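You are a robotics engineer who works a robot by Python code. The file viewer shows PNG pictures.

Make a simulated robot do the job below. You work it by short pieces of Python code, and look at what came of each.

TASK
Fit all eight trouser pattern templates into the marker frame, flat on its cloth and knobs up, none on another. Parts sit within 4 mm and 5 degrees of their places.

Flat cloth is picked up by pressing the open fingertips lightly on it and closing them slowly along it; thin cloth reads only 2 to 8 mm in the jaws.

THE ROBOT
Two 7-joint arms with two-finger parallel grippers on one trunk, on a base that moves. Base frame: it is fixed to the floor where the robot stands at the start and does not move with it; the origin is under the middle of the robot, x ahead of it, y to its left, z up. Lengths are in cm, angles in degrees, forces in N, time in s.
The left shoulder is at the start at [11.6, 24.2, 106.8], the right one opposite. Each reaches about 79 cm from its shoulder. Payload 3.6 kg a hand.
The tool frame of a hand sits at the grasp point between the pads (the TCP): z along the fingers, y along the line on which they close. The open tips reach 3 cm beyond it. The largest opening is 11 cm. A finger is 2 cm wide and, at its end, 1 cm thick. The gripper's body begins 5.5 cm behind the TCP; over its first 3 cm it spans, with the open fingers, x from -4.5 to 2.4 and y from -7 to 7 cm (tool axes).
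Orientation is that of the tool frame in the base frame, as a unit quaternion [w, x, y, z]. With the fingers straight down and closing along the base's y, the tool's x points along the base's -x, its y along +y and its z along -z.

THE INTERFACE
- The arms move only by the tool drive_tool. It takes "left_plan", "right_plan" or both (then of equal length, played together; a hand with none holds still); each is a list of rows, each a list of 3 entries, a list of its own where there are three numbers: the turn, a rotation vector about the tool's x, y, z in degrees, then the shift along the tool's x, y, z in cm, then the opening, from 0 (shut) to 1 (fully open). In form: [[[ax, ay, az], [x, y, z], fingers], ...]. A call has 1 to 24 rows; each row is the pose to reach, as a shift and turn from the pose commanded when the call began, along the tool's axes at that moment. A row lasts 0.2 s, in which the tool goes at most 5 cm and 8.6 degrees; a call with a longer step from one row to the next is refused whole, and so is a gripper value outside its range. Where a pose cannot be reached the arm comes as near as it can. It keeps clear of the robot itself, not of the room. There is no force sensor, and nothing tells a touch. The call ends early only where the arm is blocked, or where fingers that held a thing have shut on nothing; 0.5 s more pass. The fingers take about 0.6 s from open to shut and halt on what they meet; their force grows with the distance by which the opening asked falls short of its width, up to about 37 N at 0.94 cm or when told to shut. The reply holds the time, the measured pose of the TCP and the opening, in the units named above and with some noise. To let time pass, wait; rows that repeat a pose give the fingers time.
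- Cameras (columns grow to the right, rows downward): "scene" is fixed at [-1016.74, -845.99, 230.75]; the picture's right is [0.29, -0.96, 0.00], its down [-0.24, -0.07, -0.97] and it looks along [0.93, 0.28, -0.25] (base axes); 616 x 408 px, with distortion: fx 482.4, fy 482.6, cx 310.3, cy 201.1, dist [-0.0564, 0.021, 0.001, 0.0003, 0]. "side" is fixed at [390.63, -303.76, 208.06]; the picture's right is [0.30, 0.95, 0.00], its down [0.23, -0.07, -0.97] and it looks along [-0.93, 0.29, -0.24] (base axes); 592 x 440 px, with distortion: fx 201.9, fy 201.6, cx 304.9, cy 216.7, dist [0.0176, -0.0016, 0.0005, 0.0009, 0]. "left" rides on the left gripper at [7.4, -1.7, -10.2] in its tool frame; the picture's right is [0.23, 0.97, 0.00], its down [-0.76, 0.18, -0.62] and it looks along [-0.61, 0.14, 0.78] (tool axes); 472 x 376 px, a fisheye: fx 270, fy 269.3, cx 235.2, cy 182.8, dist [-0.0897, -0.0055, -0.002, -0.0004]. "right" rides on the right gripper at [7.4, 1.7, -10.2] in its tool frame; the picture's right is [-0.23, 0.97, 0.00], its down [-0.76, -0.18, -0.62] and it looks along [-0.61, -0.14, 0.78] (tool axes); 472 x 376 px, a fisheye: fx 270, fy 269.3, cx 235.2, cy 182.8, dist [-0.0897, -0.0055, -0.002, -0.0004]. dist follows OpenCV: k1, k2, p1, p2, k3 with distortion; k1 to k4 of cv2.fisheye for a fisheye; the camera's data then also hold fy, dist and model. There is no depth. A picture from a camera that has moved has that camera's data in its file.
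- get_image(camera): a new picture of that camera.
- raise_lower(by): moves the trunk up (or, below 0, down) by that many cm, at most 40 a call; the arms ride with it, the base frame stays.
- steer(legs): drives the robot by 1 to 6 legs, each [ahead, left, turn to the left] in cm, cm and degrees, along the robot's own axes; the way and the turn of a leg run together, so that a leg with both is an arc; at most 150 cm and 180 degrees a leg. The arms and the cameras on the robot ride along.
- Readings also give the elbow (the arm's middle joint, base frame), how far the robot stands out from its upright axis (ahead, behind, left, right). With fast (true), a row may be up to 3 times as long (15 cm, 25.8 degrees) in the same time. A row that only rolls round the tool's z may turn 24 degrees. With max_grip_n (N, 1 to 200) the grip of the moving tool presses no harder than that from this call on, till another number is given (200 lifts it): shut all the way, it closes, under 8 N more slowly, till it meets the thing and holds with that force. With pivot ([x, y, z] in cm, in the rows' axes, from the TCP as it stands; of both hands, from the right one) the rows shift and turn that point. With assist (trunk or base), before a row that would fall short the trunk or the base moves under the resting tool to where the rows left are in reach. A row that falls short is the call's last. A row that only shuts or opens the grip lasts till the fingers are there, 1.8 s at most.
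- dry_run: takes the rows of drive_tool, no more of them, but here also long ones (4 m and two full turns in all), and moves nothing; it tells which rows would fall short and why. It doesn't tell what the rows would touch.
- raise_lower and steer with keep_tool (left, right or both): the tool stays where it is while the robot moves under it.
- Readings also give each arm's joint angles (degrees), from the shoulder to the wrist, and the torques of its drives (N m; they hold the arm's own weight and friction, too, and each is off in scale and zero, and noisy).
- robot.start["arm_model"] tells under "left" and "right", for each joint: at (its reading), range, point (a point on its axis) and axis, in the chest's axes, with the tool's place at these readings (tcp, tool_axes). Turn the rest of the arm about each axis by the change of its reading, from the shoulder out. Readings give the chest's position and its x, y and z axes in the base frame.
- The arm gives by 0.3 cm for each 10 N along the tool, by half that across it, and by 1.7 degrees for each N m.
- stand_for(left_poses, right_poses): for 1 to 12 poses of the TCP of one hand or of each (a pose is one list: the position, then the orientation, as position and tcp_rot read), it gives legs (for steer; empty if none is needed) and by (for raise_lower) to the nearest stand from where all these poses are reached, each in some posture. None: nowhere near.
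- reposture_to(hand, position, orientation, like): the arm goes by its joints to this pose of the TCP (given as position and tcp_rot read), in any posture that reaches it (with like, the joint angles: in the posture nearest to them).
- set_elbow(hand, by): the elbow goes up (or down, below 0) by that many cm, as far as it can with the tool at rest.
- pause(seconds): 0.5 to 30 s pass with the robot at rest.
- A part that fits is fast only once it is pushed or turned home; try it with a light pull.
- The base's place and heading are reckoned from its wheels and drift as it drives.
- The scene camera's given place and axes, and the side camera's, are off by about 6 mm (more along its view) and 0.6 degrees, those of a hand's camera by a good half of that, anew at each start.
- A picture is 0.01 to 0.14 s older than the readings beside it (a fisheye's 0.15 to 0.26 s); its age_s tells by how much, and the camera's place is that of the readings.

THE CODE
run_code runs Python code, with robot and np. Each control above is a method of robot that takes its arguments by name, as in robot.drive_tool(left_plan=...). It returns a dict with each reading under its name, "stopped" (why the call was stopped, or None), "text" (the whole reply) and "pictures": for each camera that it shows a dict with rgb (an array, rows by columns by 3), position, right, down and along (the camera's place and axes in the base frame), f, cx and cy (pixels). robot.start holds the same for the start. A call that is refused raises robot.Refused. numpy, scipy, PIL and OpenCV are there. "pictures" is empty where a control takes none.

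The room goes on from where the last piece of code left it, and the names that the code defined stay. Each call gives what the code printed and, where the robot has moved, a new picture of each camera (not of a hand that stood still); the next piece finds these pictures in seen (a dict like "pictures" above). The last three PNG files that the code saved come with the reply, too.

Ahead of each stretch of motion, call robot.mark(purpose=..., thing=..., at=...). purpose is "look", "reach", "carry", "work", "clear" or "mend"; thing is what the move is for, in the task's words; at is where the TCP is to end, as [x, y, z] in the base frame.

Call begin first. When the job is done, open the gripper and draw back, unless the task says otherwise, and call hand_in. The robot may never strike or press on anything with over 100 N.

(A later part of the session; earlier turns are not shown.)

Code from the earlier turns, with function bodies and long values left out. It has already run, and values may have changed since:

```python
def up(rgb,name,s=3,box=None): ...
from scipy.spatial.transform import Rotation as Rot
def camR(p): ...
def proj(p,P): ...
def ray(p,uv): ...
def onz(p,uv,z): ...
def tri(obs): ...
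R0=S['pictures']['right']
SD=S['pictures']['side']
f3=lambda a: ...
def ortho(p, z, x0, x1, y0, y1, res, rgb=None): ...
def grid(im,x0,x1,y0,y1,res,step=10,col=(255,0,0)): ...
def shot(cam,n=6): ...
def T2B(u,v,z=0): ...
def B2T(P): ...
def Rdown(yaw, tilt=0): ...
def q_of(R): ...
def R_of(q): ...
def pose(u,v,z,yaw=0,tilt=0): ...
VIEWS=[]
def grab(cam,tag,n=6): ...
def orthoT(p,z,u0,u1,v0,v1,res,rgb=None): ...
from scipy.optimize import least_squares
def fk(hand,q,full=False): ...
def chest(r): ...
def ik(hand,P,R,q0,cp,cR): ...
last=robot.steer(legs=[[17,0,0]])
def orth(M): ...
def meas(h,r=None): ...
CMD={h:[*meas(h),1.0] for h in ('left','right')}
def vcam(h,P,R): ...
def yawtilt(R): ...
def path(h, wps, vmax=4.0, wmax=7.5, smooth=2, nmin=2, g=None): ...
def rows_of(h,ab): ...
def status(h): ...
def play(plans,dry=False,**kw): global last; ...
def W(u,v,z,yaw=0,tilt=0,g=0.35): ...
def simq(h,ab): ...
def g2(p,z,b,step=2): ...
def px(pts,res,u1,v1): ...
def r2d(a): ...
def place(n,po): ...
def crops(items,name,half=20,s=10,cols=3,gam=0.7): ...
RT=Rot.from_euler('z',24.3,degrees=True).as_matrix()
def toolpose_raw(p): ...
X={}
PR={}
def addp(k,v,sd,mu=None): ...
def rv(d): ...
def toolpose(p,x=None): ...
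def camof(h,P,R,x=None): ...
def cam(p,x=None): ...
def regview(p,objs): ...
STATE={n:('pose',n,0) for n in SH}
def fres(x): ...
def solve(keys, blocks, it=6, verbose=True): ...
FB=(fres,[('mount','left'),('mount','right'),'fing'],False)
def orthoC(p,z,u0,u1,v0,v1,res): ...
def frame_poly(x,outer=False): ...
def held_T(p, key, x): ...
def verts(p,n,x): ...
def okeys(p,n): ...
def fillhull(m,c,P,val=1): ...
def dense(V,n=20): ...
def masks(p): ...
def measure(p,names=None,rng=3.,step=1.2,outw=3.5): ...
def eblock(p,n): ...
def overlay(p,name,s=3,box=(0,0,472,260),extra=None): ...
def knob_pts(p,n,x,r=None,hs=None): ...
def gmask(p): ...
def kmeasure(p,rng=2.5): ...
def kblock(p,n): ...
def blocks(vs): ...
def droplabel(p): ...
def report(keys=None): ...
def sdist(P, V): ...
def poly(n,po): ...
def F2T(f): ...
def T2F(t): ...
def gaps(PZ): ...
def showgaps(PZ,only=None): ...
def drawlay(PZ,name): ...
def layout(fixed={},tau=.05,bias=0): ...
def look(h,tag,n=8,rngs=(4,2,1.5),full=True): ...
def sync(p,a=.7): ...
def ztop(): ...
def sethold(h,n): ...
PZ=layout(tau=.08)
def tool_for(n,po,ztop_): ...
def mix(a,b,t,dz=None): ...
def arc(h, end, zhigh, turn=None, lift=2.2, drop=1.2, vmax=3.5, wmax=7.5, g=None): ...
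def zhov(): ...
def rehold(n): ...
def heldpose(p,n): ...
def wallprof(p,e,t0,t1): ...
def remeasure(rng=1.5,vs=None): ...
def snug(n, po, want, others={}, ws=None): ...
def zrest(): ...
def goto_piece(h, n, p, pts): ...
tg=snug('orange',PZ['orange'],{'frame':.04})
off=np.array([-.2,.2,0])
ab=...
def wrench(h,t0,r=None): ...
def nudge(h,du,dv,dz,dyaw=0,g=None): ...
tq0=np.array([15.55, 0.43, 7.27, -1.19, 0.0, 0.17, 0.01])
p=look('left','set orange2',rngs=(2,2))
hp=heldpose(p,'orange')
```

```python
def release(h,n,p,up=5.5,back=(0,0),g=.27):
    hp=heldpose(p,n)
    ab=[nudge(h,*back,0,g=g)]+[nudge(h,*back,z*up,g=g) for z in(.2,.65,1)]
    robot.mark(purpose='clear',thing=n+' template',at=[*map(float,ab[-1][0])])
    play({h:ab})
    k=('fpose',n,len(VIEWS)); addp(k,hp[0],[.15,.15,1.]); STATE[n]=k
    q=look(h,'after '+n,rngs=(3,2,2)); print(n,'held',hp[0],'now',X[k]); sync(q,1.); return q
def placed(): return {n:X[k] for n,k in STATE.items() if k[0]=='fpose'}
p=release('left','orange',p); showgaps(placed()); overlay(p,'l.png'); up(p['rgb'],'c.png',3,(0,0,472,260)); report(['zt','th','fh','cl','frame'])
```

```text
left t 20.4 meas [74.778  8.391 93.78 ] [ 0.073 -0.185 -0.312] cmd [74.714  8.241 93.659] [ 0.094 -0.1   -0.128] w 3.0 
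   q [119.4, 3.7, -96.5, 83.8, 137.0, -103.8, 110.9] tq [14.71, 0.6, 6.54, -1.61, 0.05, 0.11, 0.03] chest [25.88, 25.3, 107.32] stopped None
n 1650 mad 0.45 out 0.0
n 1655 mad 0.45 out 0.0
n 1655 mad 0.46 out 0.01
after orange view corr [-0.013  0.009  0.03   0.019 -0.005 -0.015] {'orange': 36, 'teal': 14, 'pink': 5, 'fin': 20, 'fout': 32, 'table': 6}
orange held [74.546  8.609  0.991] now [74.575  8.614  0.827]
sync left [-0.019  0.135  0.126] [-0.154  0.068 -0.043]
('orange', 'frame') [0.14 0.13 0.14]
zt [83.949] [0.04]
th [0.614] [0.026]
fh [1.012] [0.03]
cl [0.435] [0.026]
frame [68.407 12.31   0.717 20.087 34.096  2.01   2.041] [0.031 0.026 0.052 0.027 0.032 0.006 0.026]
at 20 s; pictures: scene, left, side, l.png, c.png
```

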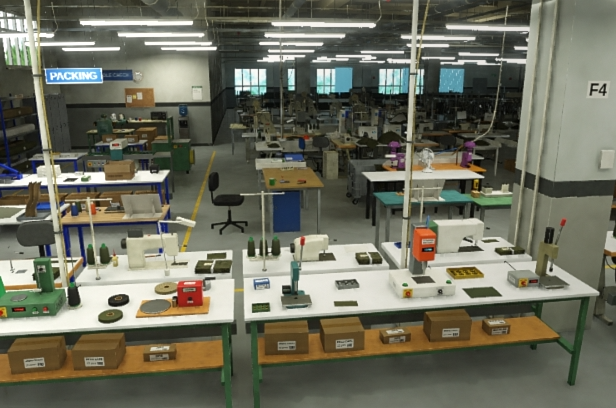

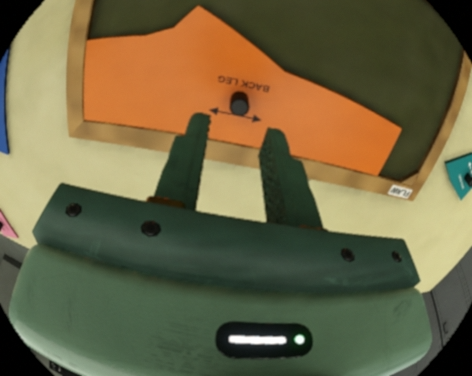

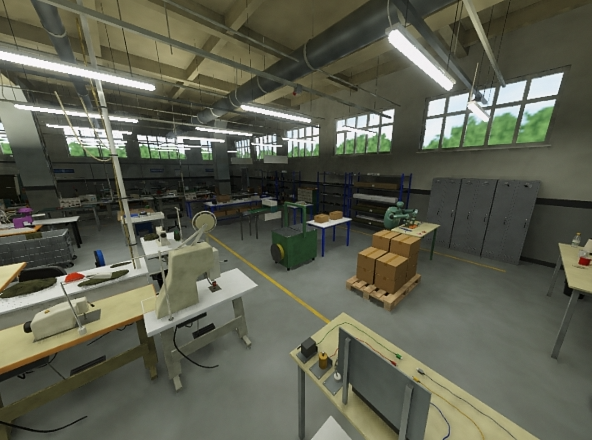

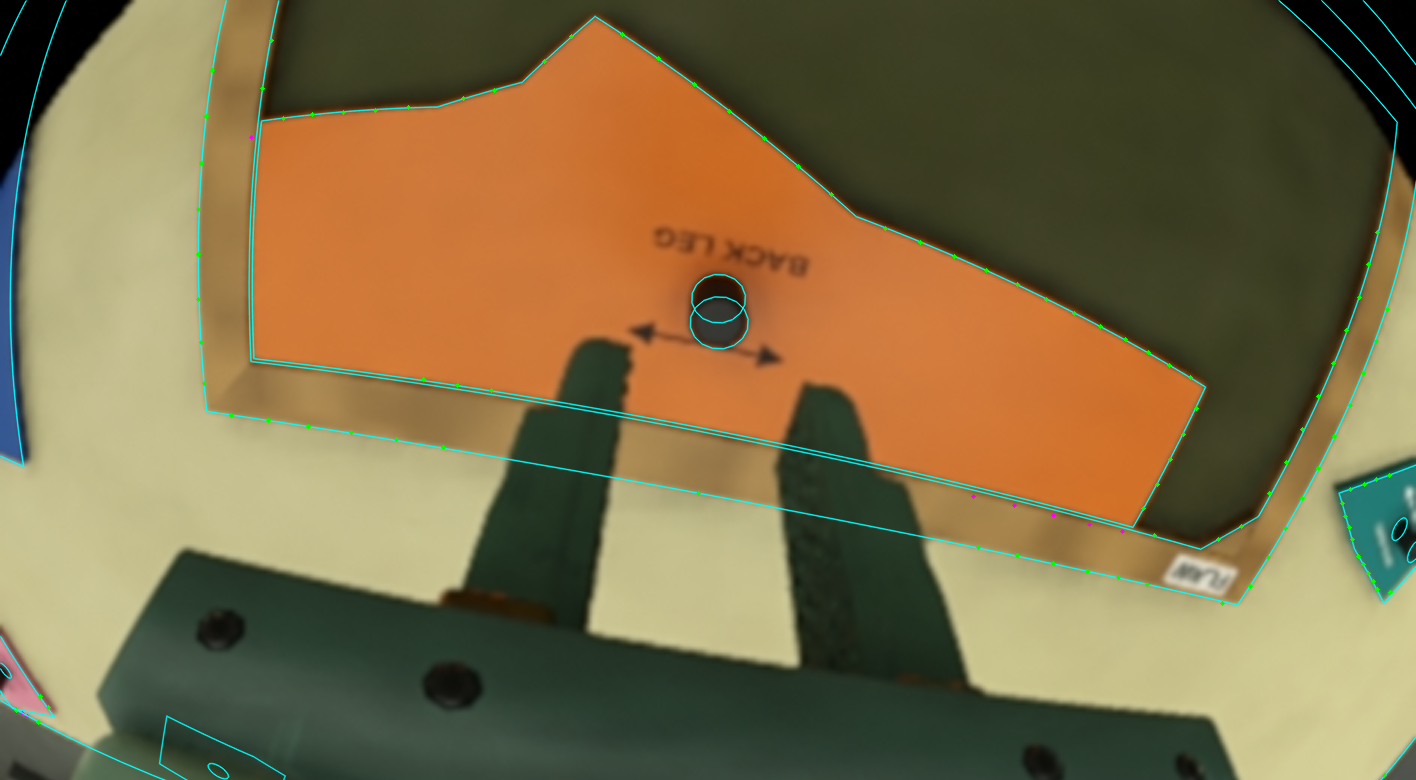

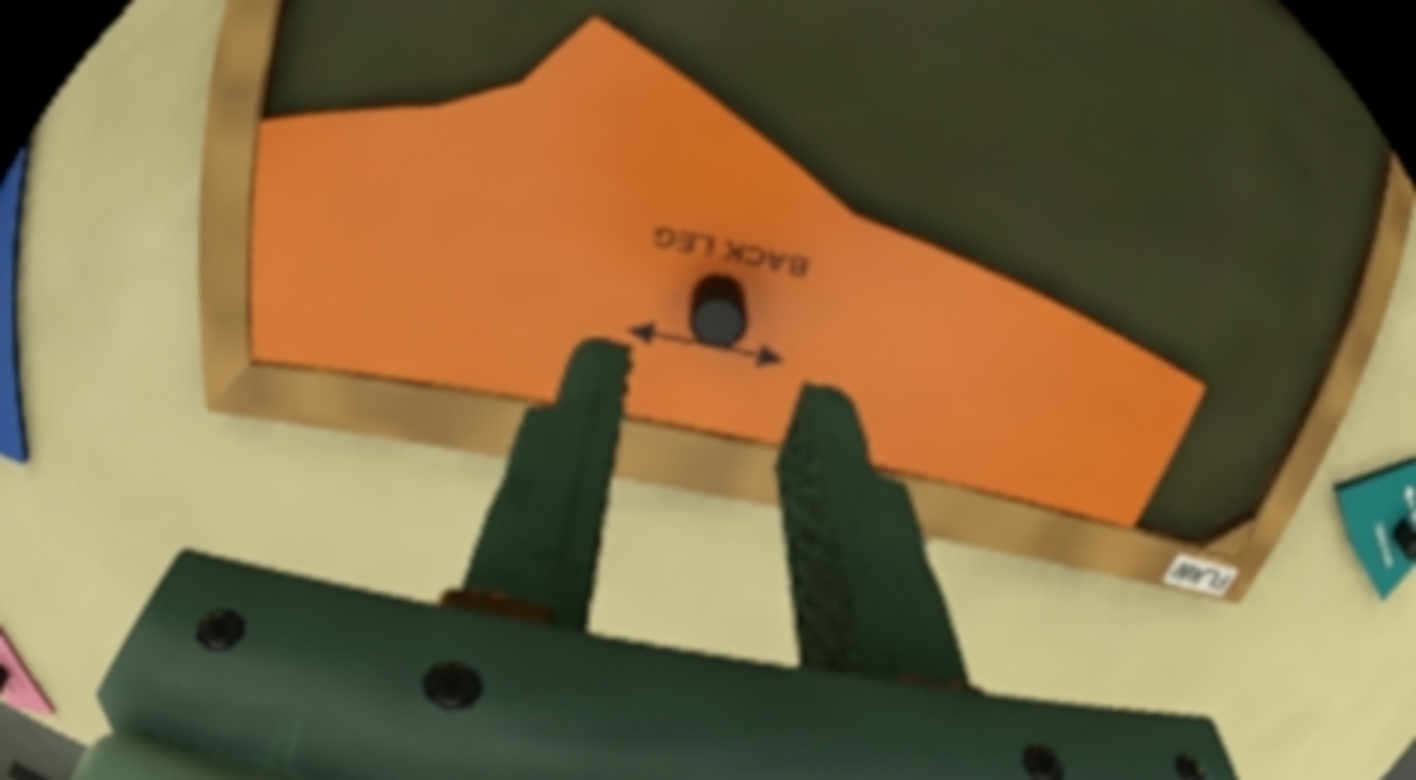

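```python
_measure0=measure
def measure(p,names=None,rng=3.,step=1.2,outw=3.5):
    _measure0(p,names,rng,step,outw)
    # drop samples on seams (edges that have a neighbour at the same height within 0.6 cm)
    low={n:verts(p,n,X) for n,k in p['objs'].items() if k[0]!='pose'}
    low={n:V for n,V in low.items() if V[:,2].mean()<zrest()+.3 and abs(V[:,1].mean()-12.3)<17 and abs(V[:,0].mean()-68.4)<10}; low['fin']=verts(p,'fin',X)
    for n,V in low.items():
        E=p['E'].get(n,[])
        if not len(E): continue
        i=E[:,0].astype(int); P=(V[i]*(1-E[:,1:2])+V[(i+1)%len(V)]*E[:,1:2])[:,:2]; ok=np.ones(len(E),bool)
        for m,U in low.items():
            if m!=n: ok&=np.abs(sdist(P,U[:,:2]))>.7
        p['E'][n]=E[ok]
def stretch(ab,n,h):
    return [tuple(CMD[h])]*(n-len(ab))+ab
pu=X[STATE['purple']]; b=X[STATE['blue']]
wl=W(pu[0],pu[1],92.5,20,0,.3); abl=path('left',[wl])
wr=W(b[0],b[1],ztop()+3.27,-97.5,0,.27); abr=path('right',[wr],vmax=2.2)
pl={'left':abl,'right':stretch(abr,len(abl),'right')}
r=play(pl,dry=True)
if 'fall short' not in r['text']:
    robot.mark(purpose='reach',thing='knob of the blue front-leg template (right hand); purple template (left hand)',at=[*map(float,wr[0])])
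    pl['right'].append((wr[0],wr[1],0))
    play(pl,max_grip_n=25)
    la=look('left','hover purple'); sync(la); overlay(la,'l.png')
    sethold('right','blue'); p=look('right','grip blue'); print(X[STATE['blue']],heldpose(p,'blue')); overlay(p,'r.png'); sync(p,.5)
```

```text
14 rows: every row is in reach
left t 24.9 meas [74.985 57.475 92.59 ] [20.217  0.255  0.019] cmd [75.002 57.412 92.5  ] [20. -0.  0.] w 3.31 
   q [118.7, 72.5, -97.9, 95.4, 132.6, -115.4, 80.7] tq [10.81, -2.8, 6.84, -0.37, 0.05, 0.11, 0.0] chest [25.94, 25.18, 107.25] stopped None
right t 24.9 meas [ 72.293 -21.     87.77 ] [-97.467   0.16   -0.024] cmd [ 72.236 -21.033  87.833] [-97.5  -0.    0. ] w 1.32 
   q [109.5, 69.0, -94.7, 114.6, -123.5, 107.6, -70.7] tq [13.73, -0.05, 5.95, 0.1, -0.05, -0.24, 0.05] chest [25.94, 25.18, 107.25] stopped None
n 1717 mad 0.47 out 0.01
n 1720 mad 0.46 out 0.01
n 1720 mad 0.46 out 0.01
hover purple view corr [-0.058 -0.071 -0.008 -0.027  0.007 -0.01 ] {'purple': 15, 'teal': 12, 'yellow': 11, 'table': 7}
sync left [-0.064 -0.006  0.08 ] [ 0.014 -0.21   0.199]
in hand [-0.019 -0.035  3.245]
n 1774 mad 0.45 out 0.01
n 1774 mad 0.45 out 0.01
n 1774 mad 0.45 out 0.01
grip blue view corr [-0.005 -0.     0.008  0.001  0.006  0.001] {'blue': 51, 'table': 3}
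[-0.007  0.001  3.28   0.031  0.126  0.042] (array([ 72.231, -21.096, -96.53 ]), np.float64(84.56341839107837), array([-0.007,  0.064]))
sync right [-0.002 -0.048  0.01 ] [-0.135  0.06   0.052]
at 25 s; pictures: scene, right, left, side, l.png, r.png
```

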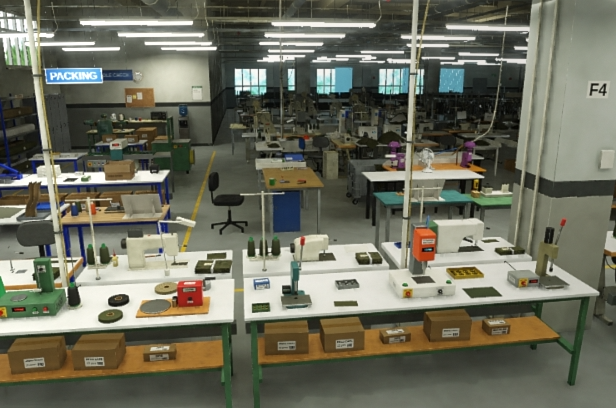

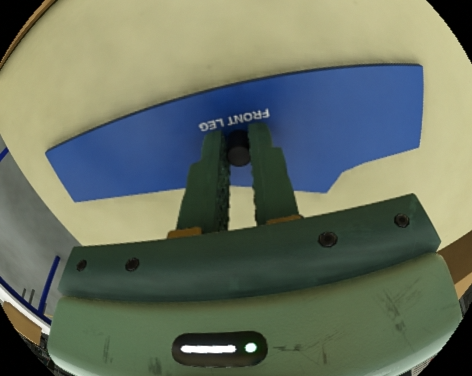

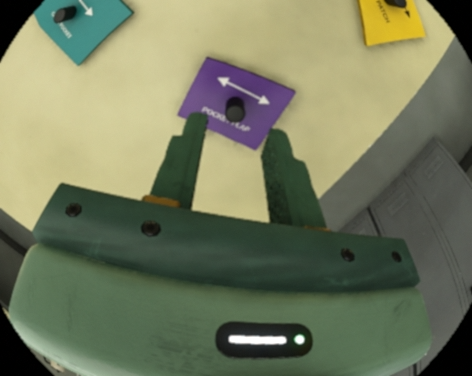

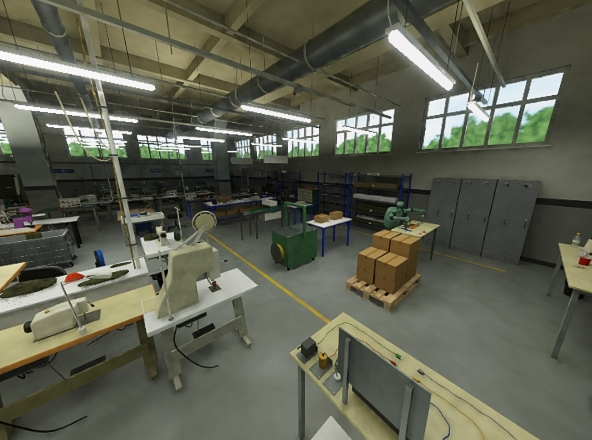

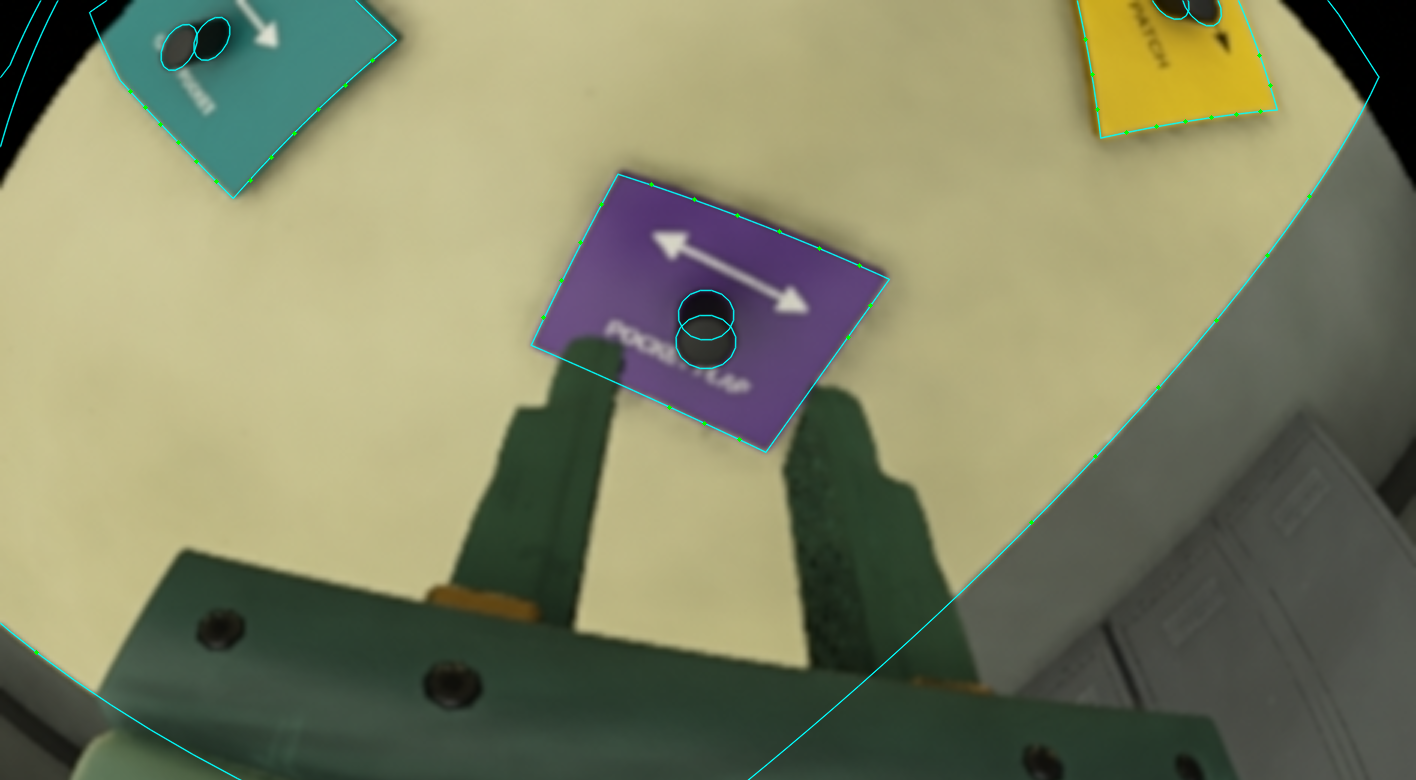

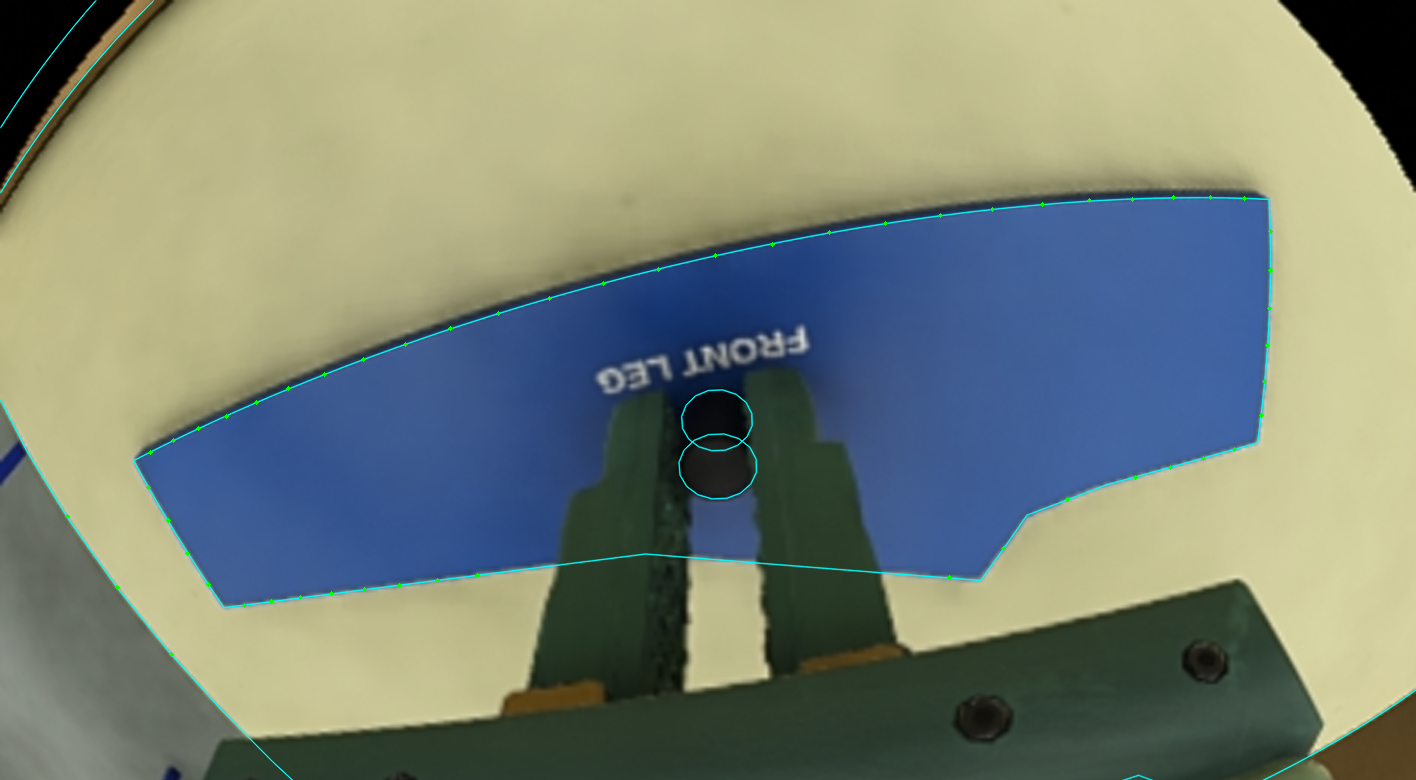

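```python
remeasure(2)
PZ=layout(placed(),tau=.08)
tg=snug('blue',PZ['blue'],{'frame':.1}); off=np.array([.22,-.22,0])
w=tool_for('blue',tg+off,zhov())
ab=arc('right',w,91.8,turn=97); r=play({'right':ab},dry=True)
if 'fall short' not in r['text']:
    robot.mark(purpose='carry',thing='blue front-leg template into the marker frame',at=[*map(float,tool_for('blue',tg,zrest())[0])])
    play({'right':ab}); k0=STATE['blue']; rehold('blue')
    p=look('right','over blue'); hp=heldpose(p,'blue'); print(X[k0],X[STATE['blue']],hp,tg); showgaps({'blue':hp[0]}); overlay(p,'r.png'); report(['zt','th','fh','cl','frame',('mount','right')])
    up(p['rgb'][::-1,::-1].copy(),'c.png',3,(0,116,472,376))
```

```text
n 1741 mad 0.45 out 0.0
17 rows: every row is in reach
right t 28.7 meas [61.653 16.501 89.05 ] [-0.174 -0.088  0.136] cmd [61.865 16.338 89.287] [-0.206  0.177 -0.033] w 1.32 
   q [112.7, 6.1, -93.6, 112.9, -116.3, 101.9, -104.6] tq [18.55, 1.21, 6.58, -0.42, -0.06, 0.11, 0.01] chest [25.96, 25.2, 107.25] stopped None
n 1840 mad 0.44 out 0.0
n 1847 mad 0.44 out 0.0
n 1848 mad 0.44 out 0.0
over blue view corr [ 0.099 -0.047  0.127  0.008 -0.076  0.093] {'orange': 2, 'teal': 14, 'blue': 51, 'white': 1, 'fin': 11, 'fout': 17, 'table': 8}
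[-0.013  0.002  3.278  0.026  0.077  0.12 ] [-0.001  0.001  3.266 -0.023 -0.1    0.082] (array([61.745, 16.388,  0.866]), np.float64(85.98702683650043), array([-0.144,  0.146])) [61.658 16.559  0.758]
('blue', 'frame') [0.18 0.28 0.24]
zt [83.941] [0.035]
th [0.604] [0.023]
fh [0.999] [0.027]
cl [0.443] [0.024]
frame [68.393 12.335  0.681 20.098 34.129  2.019  2.029] [0.027 0.023 0.044 0.023 0.028 0.006 0.025]
('mount', 'right') [-0.091 -0.181  0.093 -0.034  0.344 -0.042] [0.027 0.019 0.027 0.044 0.058 0.054]
at 29 s; pictures: scene, right, side, r.png, c.png
```

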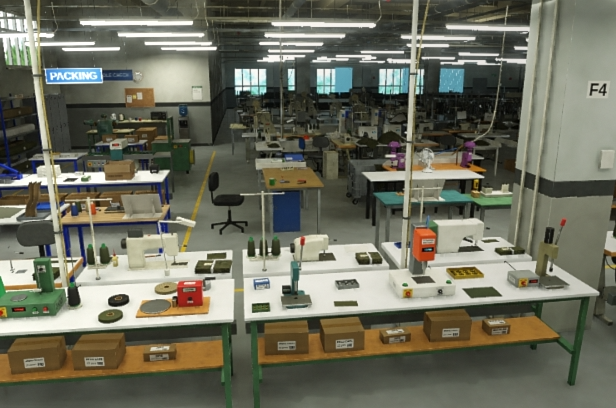

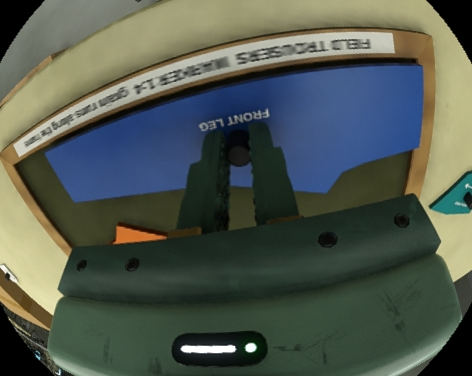

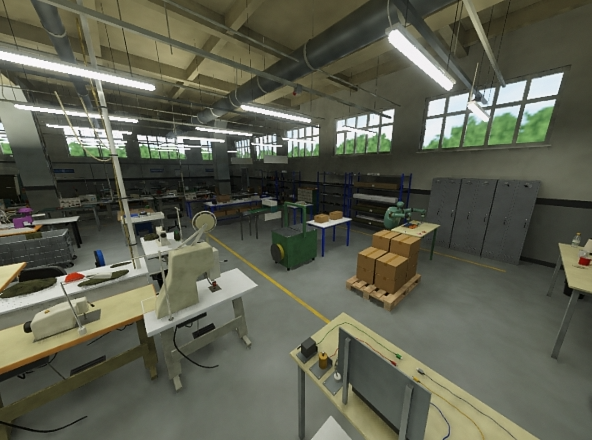

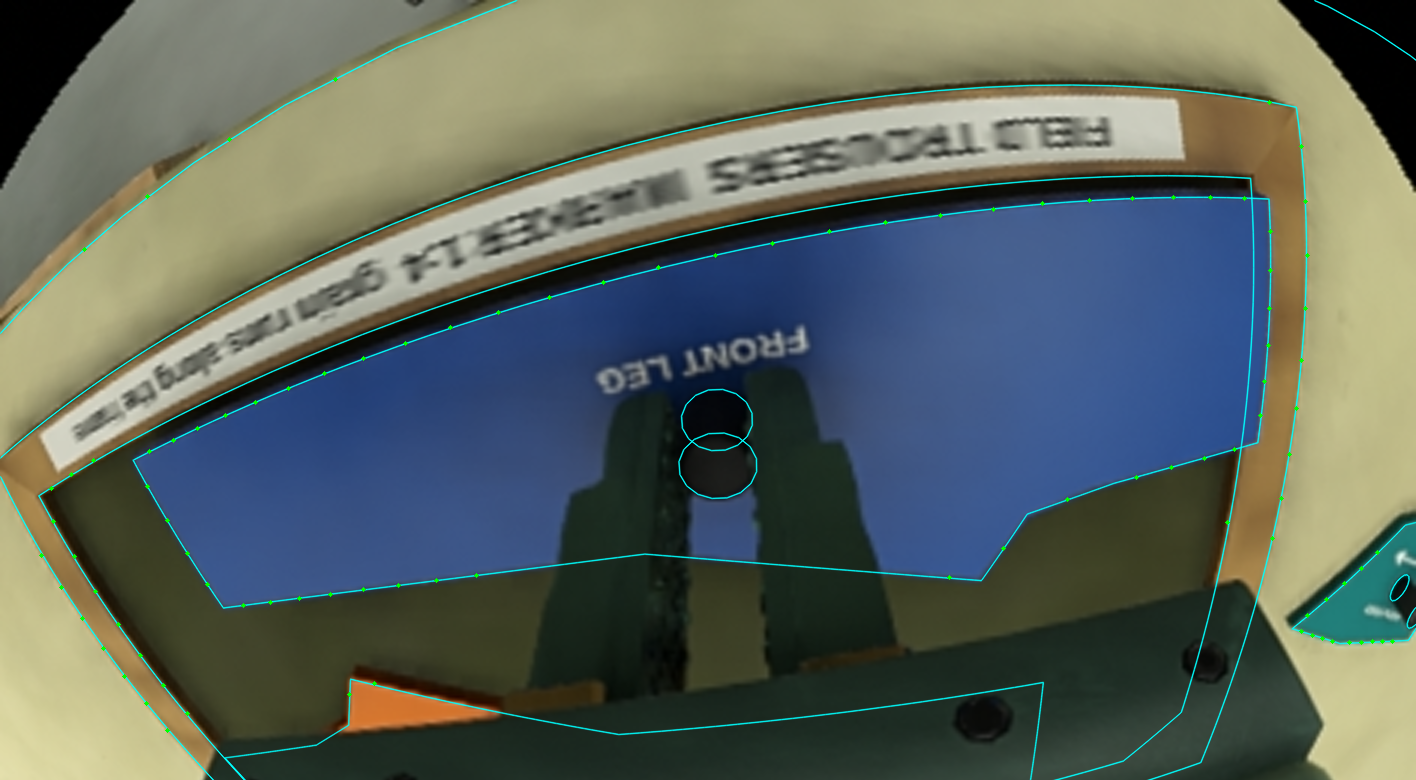

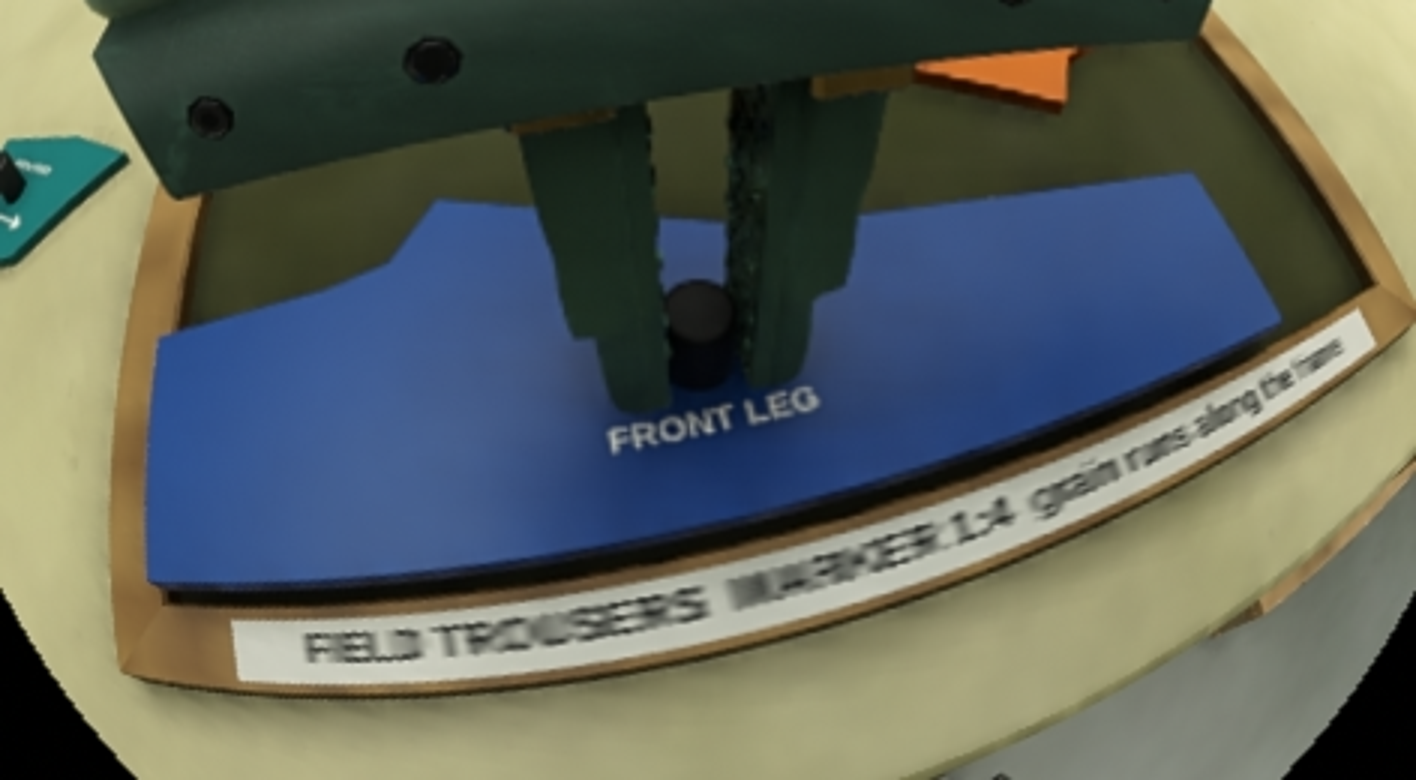

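```python
tq0=np.array(last['right_joint torques'])
tg=snug('blue',tg,{'frame':.02}); off=np.array([.28,-.28,0]); z=zrest()
ab=goto_piece('right','blue',p,[(tg+off,z+.75),(tg+off,z+.3),(tg+off*.4,z+.22),(tg,z+.2),(tg,z+.02)])
play({'right':ab}); wrench('right',tq0); rehold('blue')
p=look('right','set blue',rngs=(3,2,2)); hp=heldpose(p,'blue'); print(X[STATE['blue']],hp,zrest()); showgaps({'blue':hp[0]}); overlay(p,'r.png'); up(p['rgb'],'c.png',3,(0,0,472,260))
```

```text
bias [ 0.128 -0.04   0.034] [-0.15  -0.126 -0.113]
right t 30.0 meas [61.677 16.677 88.33 ] [-0.175  0.024  0.112] cmd [61.681 16.602 88.307] [-0.32   0.034 -0.179] w 1.32 
   q [111.9, 5.7, -94.6, 112.8, -117.1, 101.2, -104.0] tq [17.79, 1.07, 6.57, -0.28, -0.07, -0.27, 0.01] chest [25.96, 25.19, 107.25] stopped None
force by hand on world (u,v,z) N [-0.4  1.5 -1.9] moment [0.14 0.04 0.  ] res [ 0.15 -0.36 -0.05 -0.11 -0.    0.01 -0.  ]
n 1914 mad 0.44 out 0.0
n 1916 mad 0.43 out 0.0
n 1915 mad 0.44 out 0.0
set blue view corr [ 0.036 -0.063  0.016  0.063 -0.055 -0.027] {'teal': 12, 'blue': 19, 'white': 1, 'fin': 10, 'fout': 17, 'table': 8}
[-0.004  0.001  3.266 -0.02  -0.048  0.077] (array([61.66 , 16.562,  0.706]), np.float64(85.06310461120383), array([-0.09 ,  0.141])) 84.98480542975624
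('blue', 'frame') [0.1  0.12 0.12]
at 30 s; pictures: scene, right, side, r.png, c.png
```

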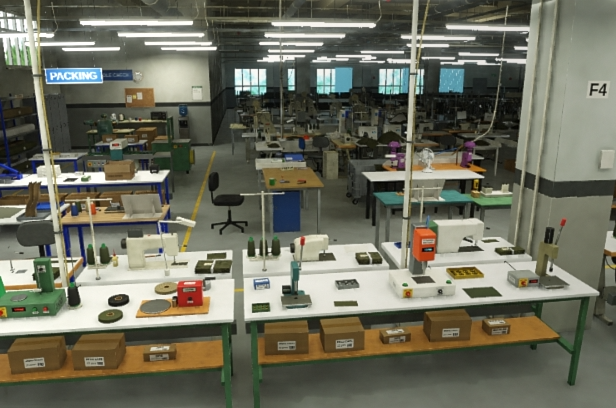

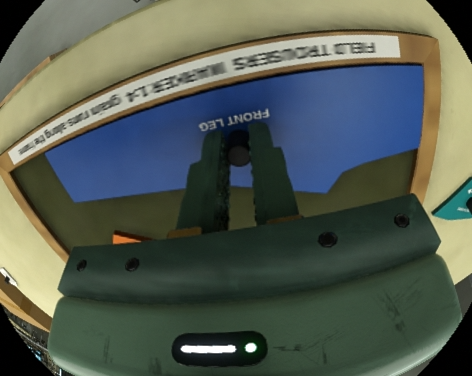

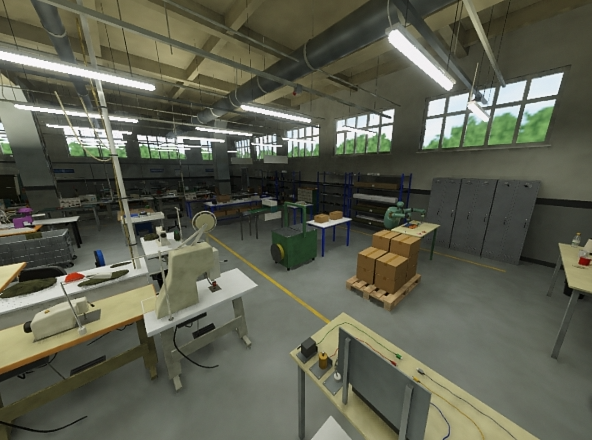

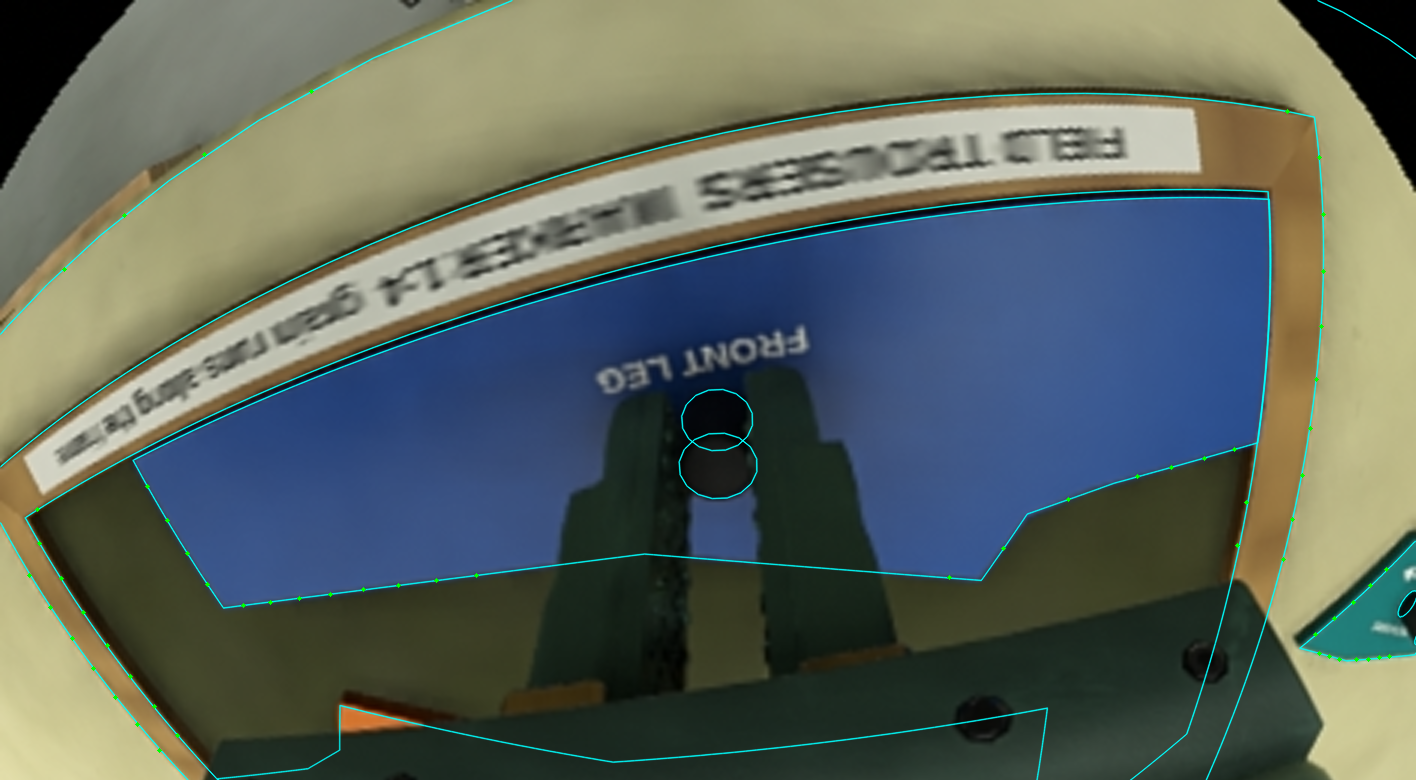

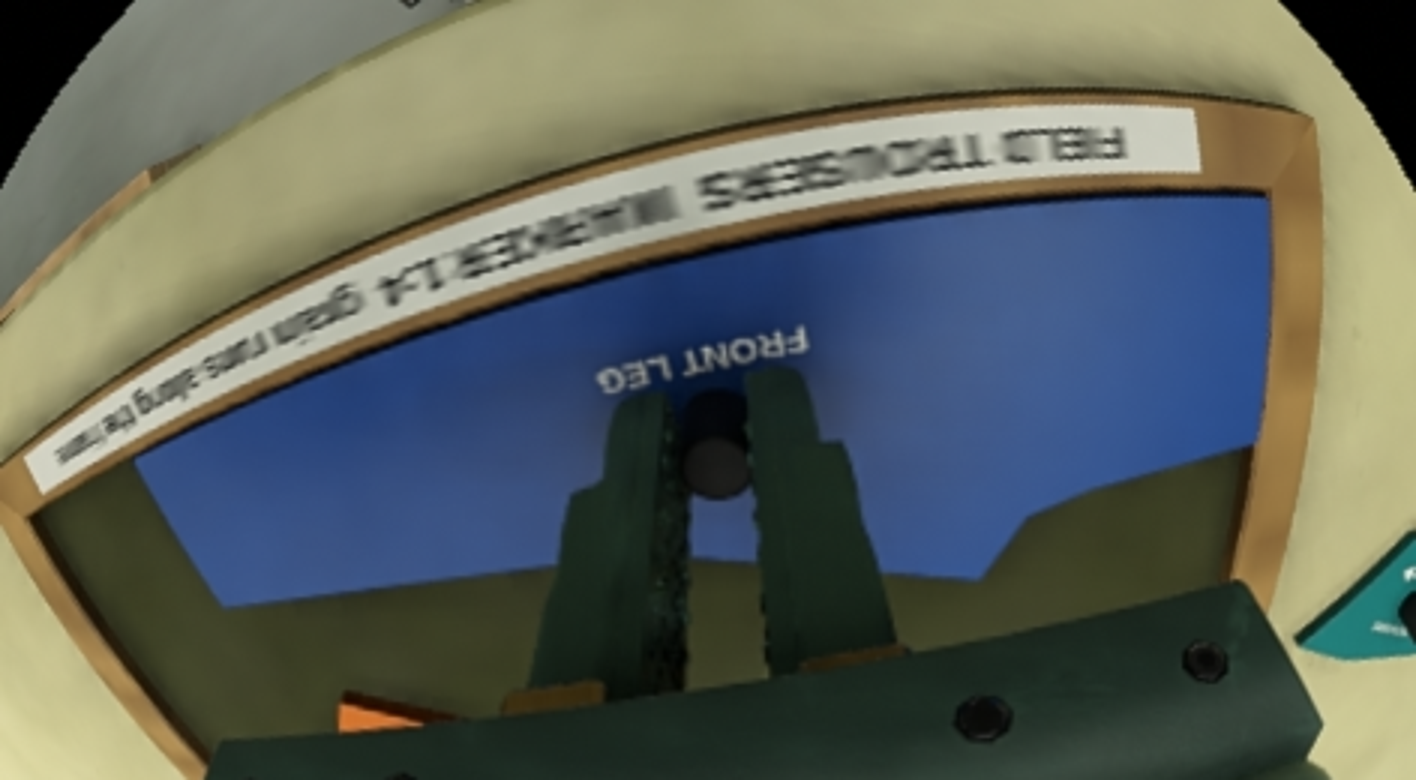

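```python
play({'right':[nudge('right',-.16,.06,-.02)]}); wrench('right',tq0)
p=release('right','blue',p,back=(.03,0)); showgaps(placed()); overlay(p,'r.png'); up(p['rgb'],'c.png',3,(0,0,472,260)); report(['zt','th','fh','cl','frame'])
print('layout'); PZ=layout(placed(),tau=.08); showgaps(PZ)
```

```text
right t 30.6 meas [61.508 16.544 88.32 ] [-0.175  0.024  0.112] cmd [61.521 16.662 88.287] [-0.32   0.034 -0.179] w 1.32 
   q [111.9, 5.6, -94.5, 112.9, -117.2, 101.2, -103.7] tq [18.17, -0.63, 6.82, -0.8, -0.04, -0.64, -0.01] chest [25.98, 25.17, 107.25] stopped None
force by hand on world (u,v,z) N [-0.8  5.  -2.1] moment [-0.17  0.13  0.02] res [-0.46  0.37  0.18  0.3  -0.02  0.    0.  ]
right t 32.1 meas [61.365 16.642 93.8  ] [-0.286  0.336 -0.072] cmd [61.551 16.662 93.787] [-0.32   0.034 -0.179] w 2.99 
   q [117.3, 6.0, -88.8, 111.9, -112.3, 106.6, -107.2] tq [17.23, 0.62, 5.99, -1.67, -0.06, 0.13, -0.05] chest [25.95, 25.19, 107.26] stopped None
n 2023 mad 0.44 out 0.0
n 2037 mad 0.43 out 0.0
n 2037 mad 0.44 out 0.0
after blue view corr [ 0.088  0.094 -0.276  0.133 -0.026  0.078] {'orange': 16, 'teal': 16, 'blue': 20, 'white': 2, 'fin': 14, 'fout': 24, 'table': 12}
blue held [61.66  16.562  0.706] now [61.569 16.57   0.809]
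sync right [-0.136  0.008 -0.215] [ 0.246 -0.18   0.092]
('orange', 'frame') [0.12 0.11 0.12]
('blue', 'frame') [0.01 0.09 0.05]
zt [83.947] [0.033]
th [0.614] [0.022]
fh [1.017] [0.025]
cl [0.411] [0.018]
frame [68.386 12.324  0.709 20.075 34.132  2.025  2.02 ] [0.024 0.02  0.042 0.02  0.027 0.005 0.025]
layout
('purple', 'frame') [0.15 0.11 0.16]
('purple', 'teal') [0.18 0.17 0.19 0.17]
('purple', 'blue') [0.29 0.25 0.25 0.3 ]
('teal', 'frame') [0.1  0.13]
('teal', 'pink') [0.18 0.15 0.22]
('teal', 'orange') [0.18 0.24 0.18 0.18 0.27 0.22 0.22]
('teal', 'blue') [0.37 0.17 0.23]
('yellow', 'red') [0.22 0.2  0.2  0.22]
('yellow', 'pink') [0.22 0.22 0.26 0.14]
('yellow', 'orange') [0.19 0.16]
('yellow', 'blue') [0.33 0.24 0.27 0.33]
('red', 'frame') [0.18 0.11]
('red', 'white') [0.18 0.13 0.31 0.18]
('red', 'orange') [0.22 0.41 0.28]
('red', 'blue') [0.2  0.25 0.17 0.19 0.22 0.24 0.38 0.15]
('pink', 'orange') [0.33 0.15 0.24 0.23 0.26]
('pink', 'blue') [0.17 0.16 0.29]
('white', 'frame') [0.06 0.13 0.2  0.04]
('white', 'orange') [ 0.09 -0.04  0.12 -0.04]
('orange', 'frame') [0.12 0.11 0.12]
('blue', 'frame') [0.01 0.09 0.05]
at 32 s; pictures: scene, right, side, r.png, c.png
```

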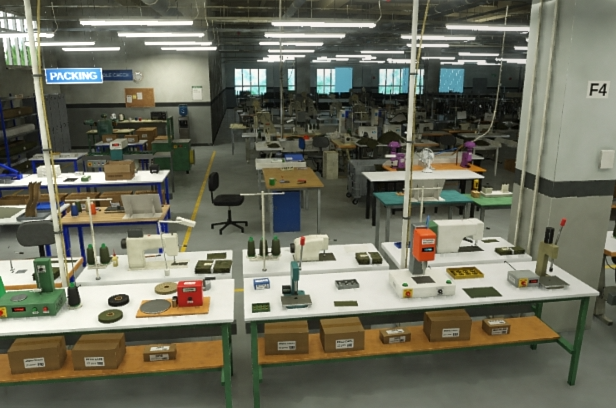

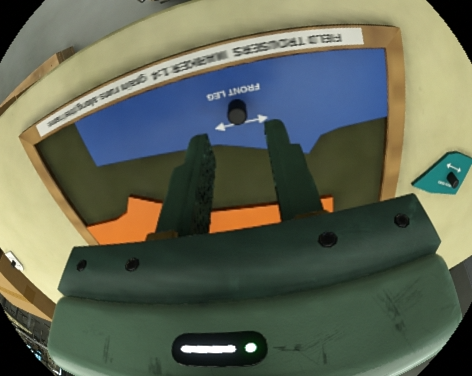

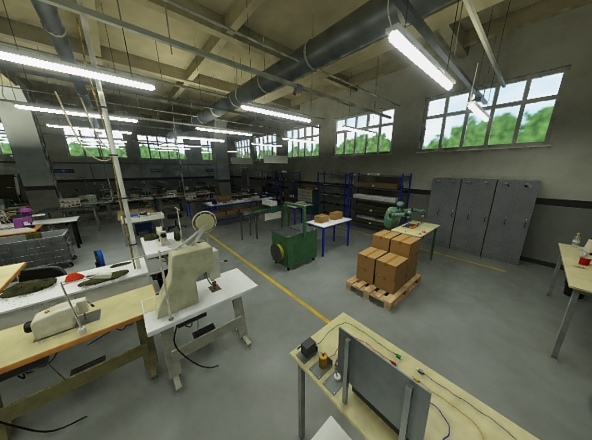

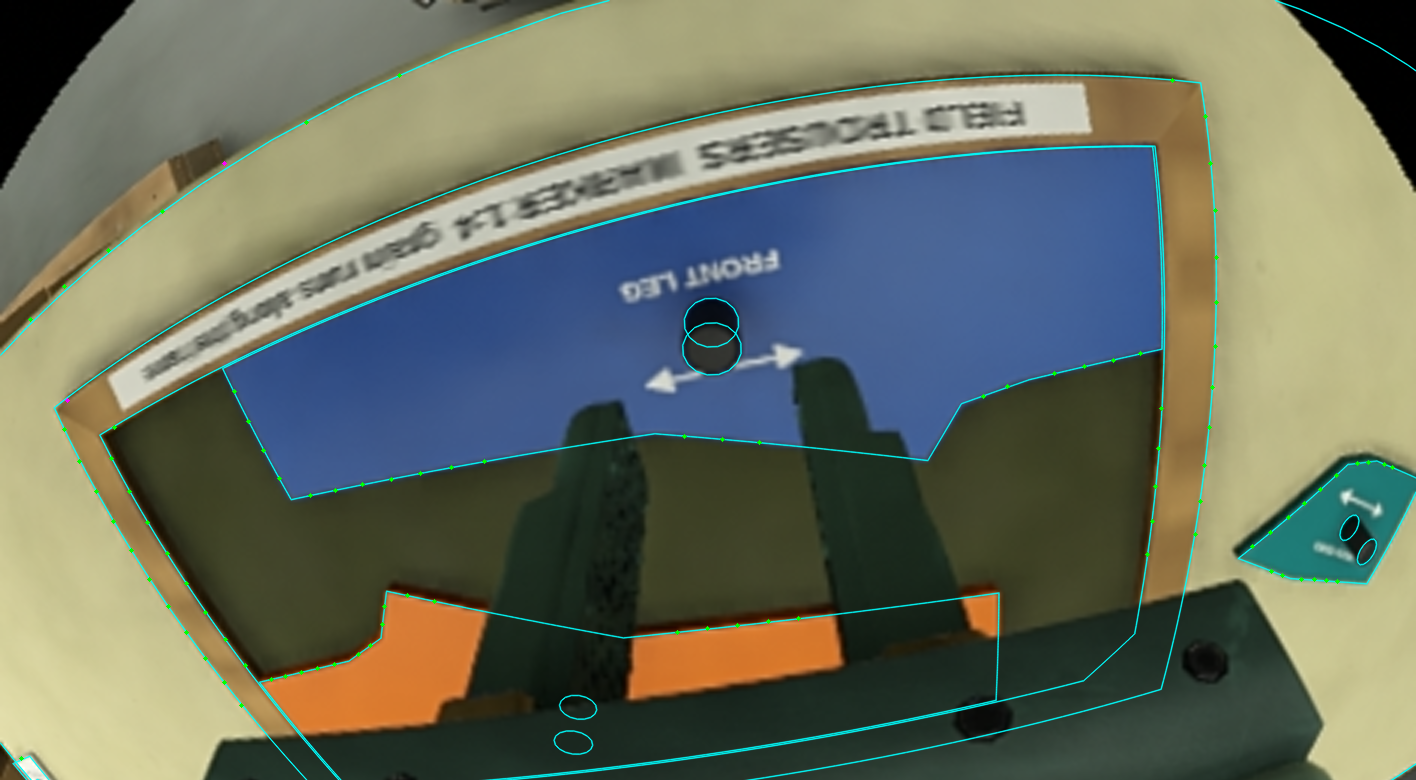

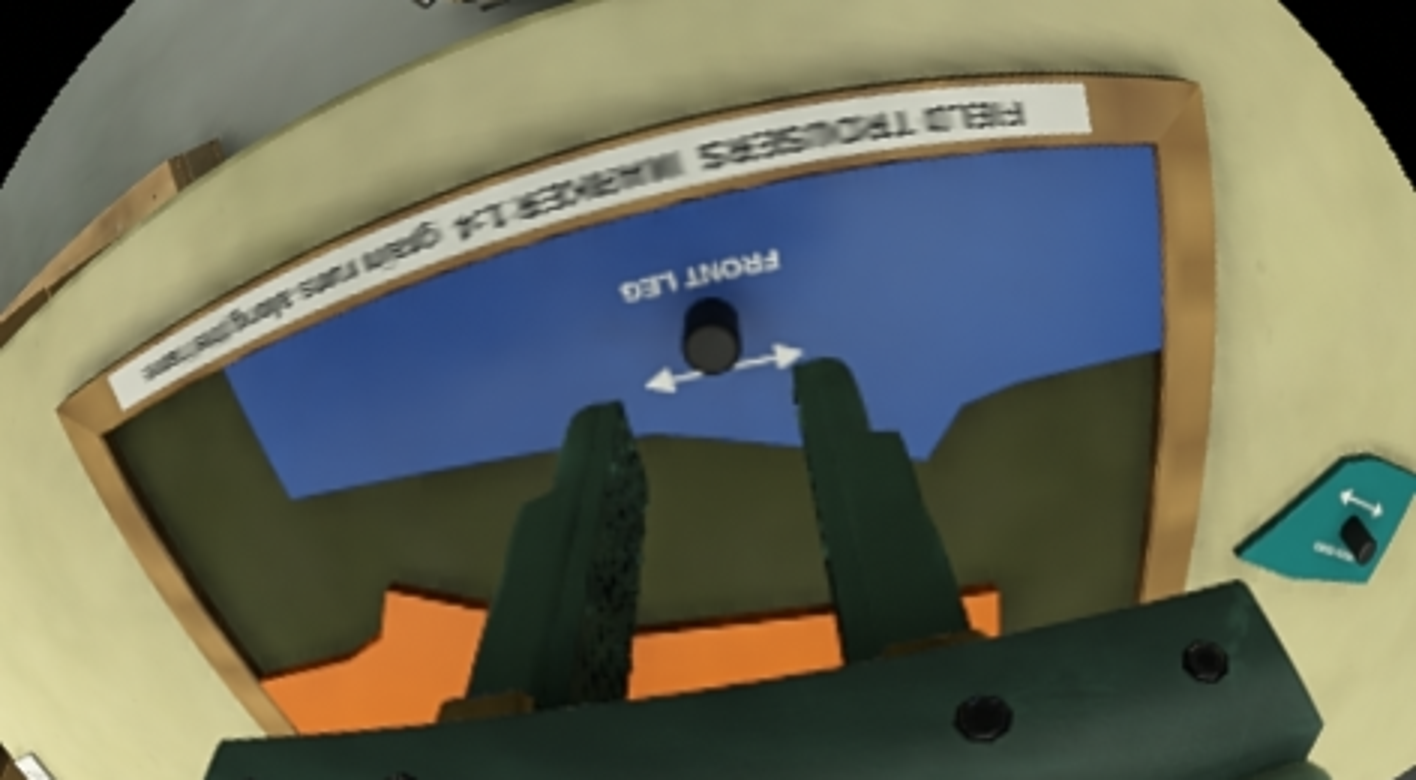

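```python
Xc,e=tri([(R0,f3((570,645))),(SD,np.array([350+34.5-.45,190+39.7-.45]))]); print('box corner',B2T(Xc),e)
for q in VIEWS:
    if q['tag'].split()[0] in('after','over','hover','look'):
        k=('view',q['id']); PR[k][1][2]=.2
        if q['tag'].split()[0] in('hover','look'): PR[k][1][:]=[.15,.15,.15,.1,.1,.3]
solve(list(X),blocks(VIEWS)+[FB]); 
for q in VIEWS: print(q['tag'],q['age_s'],X[('view',q['id'])])
report(['zt','th','fh','cl','frame',('mount','left'),('mount','right')])
CMD['right'][0]=CMD['right'][0]+[0,0,.22]
wh=X[STATE['white']]
for yaw in(-35,-50):
    ab=path('right',[W(wh[0],wh[1],92.5,yaw)]); simq('right',ab); play({'right':ab+[W(wh[0],wh[1],87.8,yaw),W(wh[0],wh[1],91.8,yaw),W(74.8,26.5,91.8,yaw+5),W(74.8,26.5,88.2,yaw+5)]},dry=True)
```

```text
box corner [ 46.258 -61.384  86.852] [array([-1.7, -0.7]), array([ 0.2, -0. ])]
n 2037 mad 0.44 out 0.0
start 0.179 [-0.003  0.019  0.001 -0.102 -0.064  0.034]
start 0.225 [ 0.012 -0.016 -0.041 -0.011  0.048 -0.054]
s1 0.172 [-0.007  0.023  0.016  0.038  0.043  0.009]
s1 0.219 [ 0.014 -0.019  0.032 -0.024 -0.001 -0.032]
s2 0.153 [-0.048  0.072  0.023  0.088 -0.085  0.015]
s2 0.233 [-0.126 -0.038 -0.023  0.021 -0.018  0.024]
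look 0.22 [-0.099  0.069  0.041  0.001  0.123 -0.021]
hover orange 0.157 [ 0.044 -0.04  -0.117  0.069 -0.035 -0.062]
hover blue 0.204 [-0.009 -0.014 -0.035  0.045  0.073 -0.113]
grip orange 0.158 [-0.007 -0.    -0.012 -0.009  0.006  0.005]
over orange 0.175 [ 0.    -0.002  0.026  0.034  0.046 -0.05 ]
set orange 0.158 [ 0.014  0.012 -0.016 -0.032  0.052  0.003]
set orange2 0.159 [ 0.034 -0.003 -0.019 -0.063  0.039  0.008]
after orange 0.176 [-0.028  0.     0.014  0.024 -0.006 -0.021]
hover purple 0.176 [-0.081 -0.056 -0.014 -0.022 -0.004 -0.047]
grip blue 0.223 [-0.01  -0.     0.015  0.002  0.01   0.001]
over blue 0.224 [ 0.079 -0.06   0.165 -0.04  -0.03   0.086]
set blue 0.207 [ 0.024 -0.084  0.05   0.021 -0.041 -0.045]
after blue 0.208 [ 0.085  0.095 -0.3    0.119 -0.045  0.057]
zt [83.936] [0.036]
th [0.613] [0.022]
fh [1.017] [0.026]
cl [0.411] [0.019]
frame [68.381 12.319  0.699 20.066 34.115  2.025  2.019] [0.027 0.023 0.054 0.023 0.032 0.006 0.025]
('mount', 'left') [-0.357  0.056  0.017  0.005 -0.073 -0.181] [0.024 0.018 0.024 0.037 0.051 0.061]
('mount', 'right') [-0.104 -0.205  0.12  -0.088  0.328 -0.092] [0.026 0.019 0.026 0.038 0.05  0.058]
sim [ 146.   60. -147.   72.  -93.   93. -172.] 0.65
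21 rows: right hand would fall short: row 17, 19 (row 17: joint 3, 7 at its end (1 is at the shoulder); short by 1.4 cm and 1.0 degrees; another posture of the arm reaches the last pose; with assist the robot looks for a place from which the rows are in reach)
sim [ 123.   67. -107.   69. -119.  111. -164.] 0.0
21 rows: every row is in reach
at 32 s; pictures: scene, side
```

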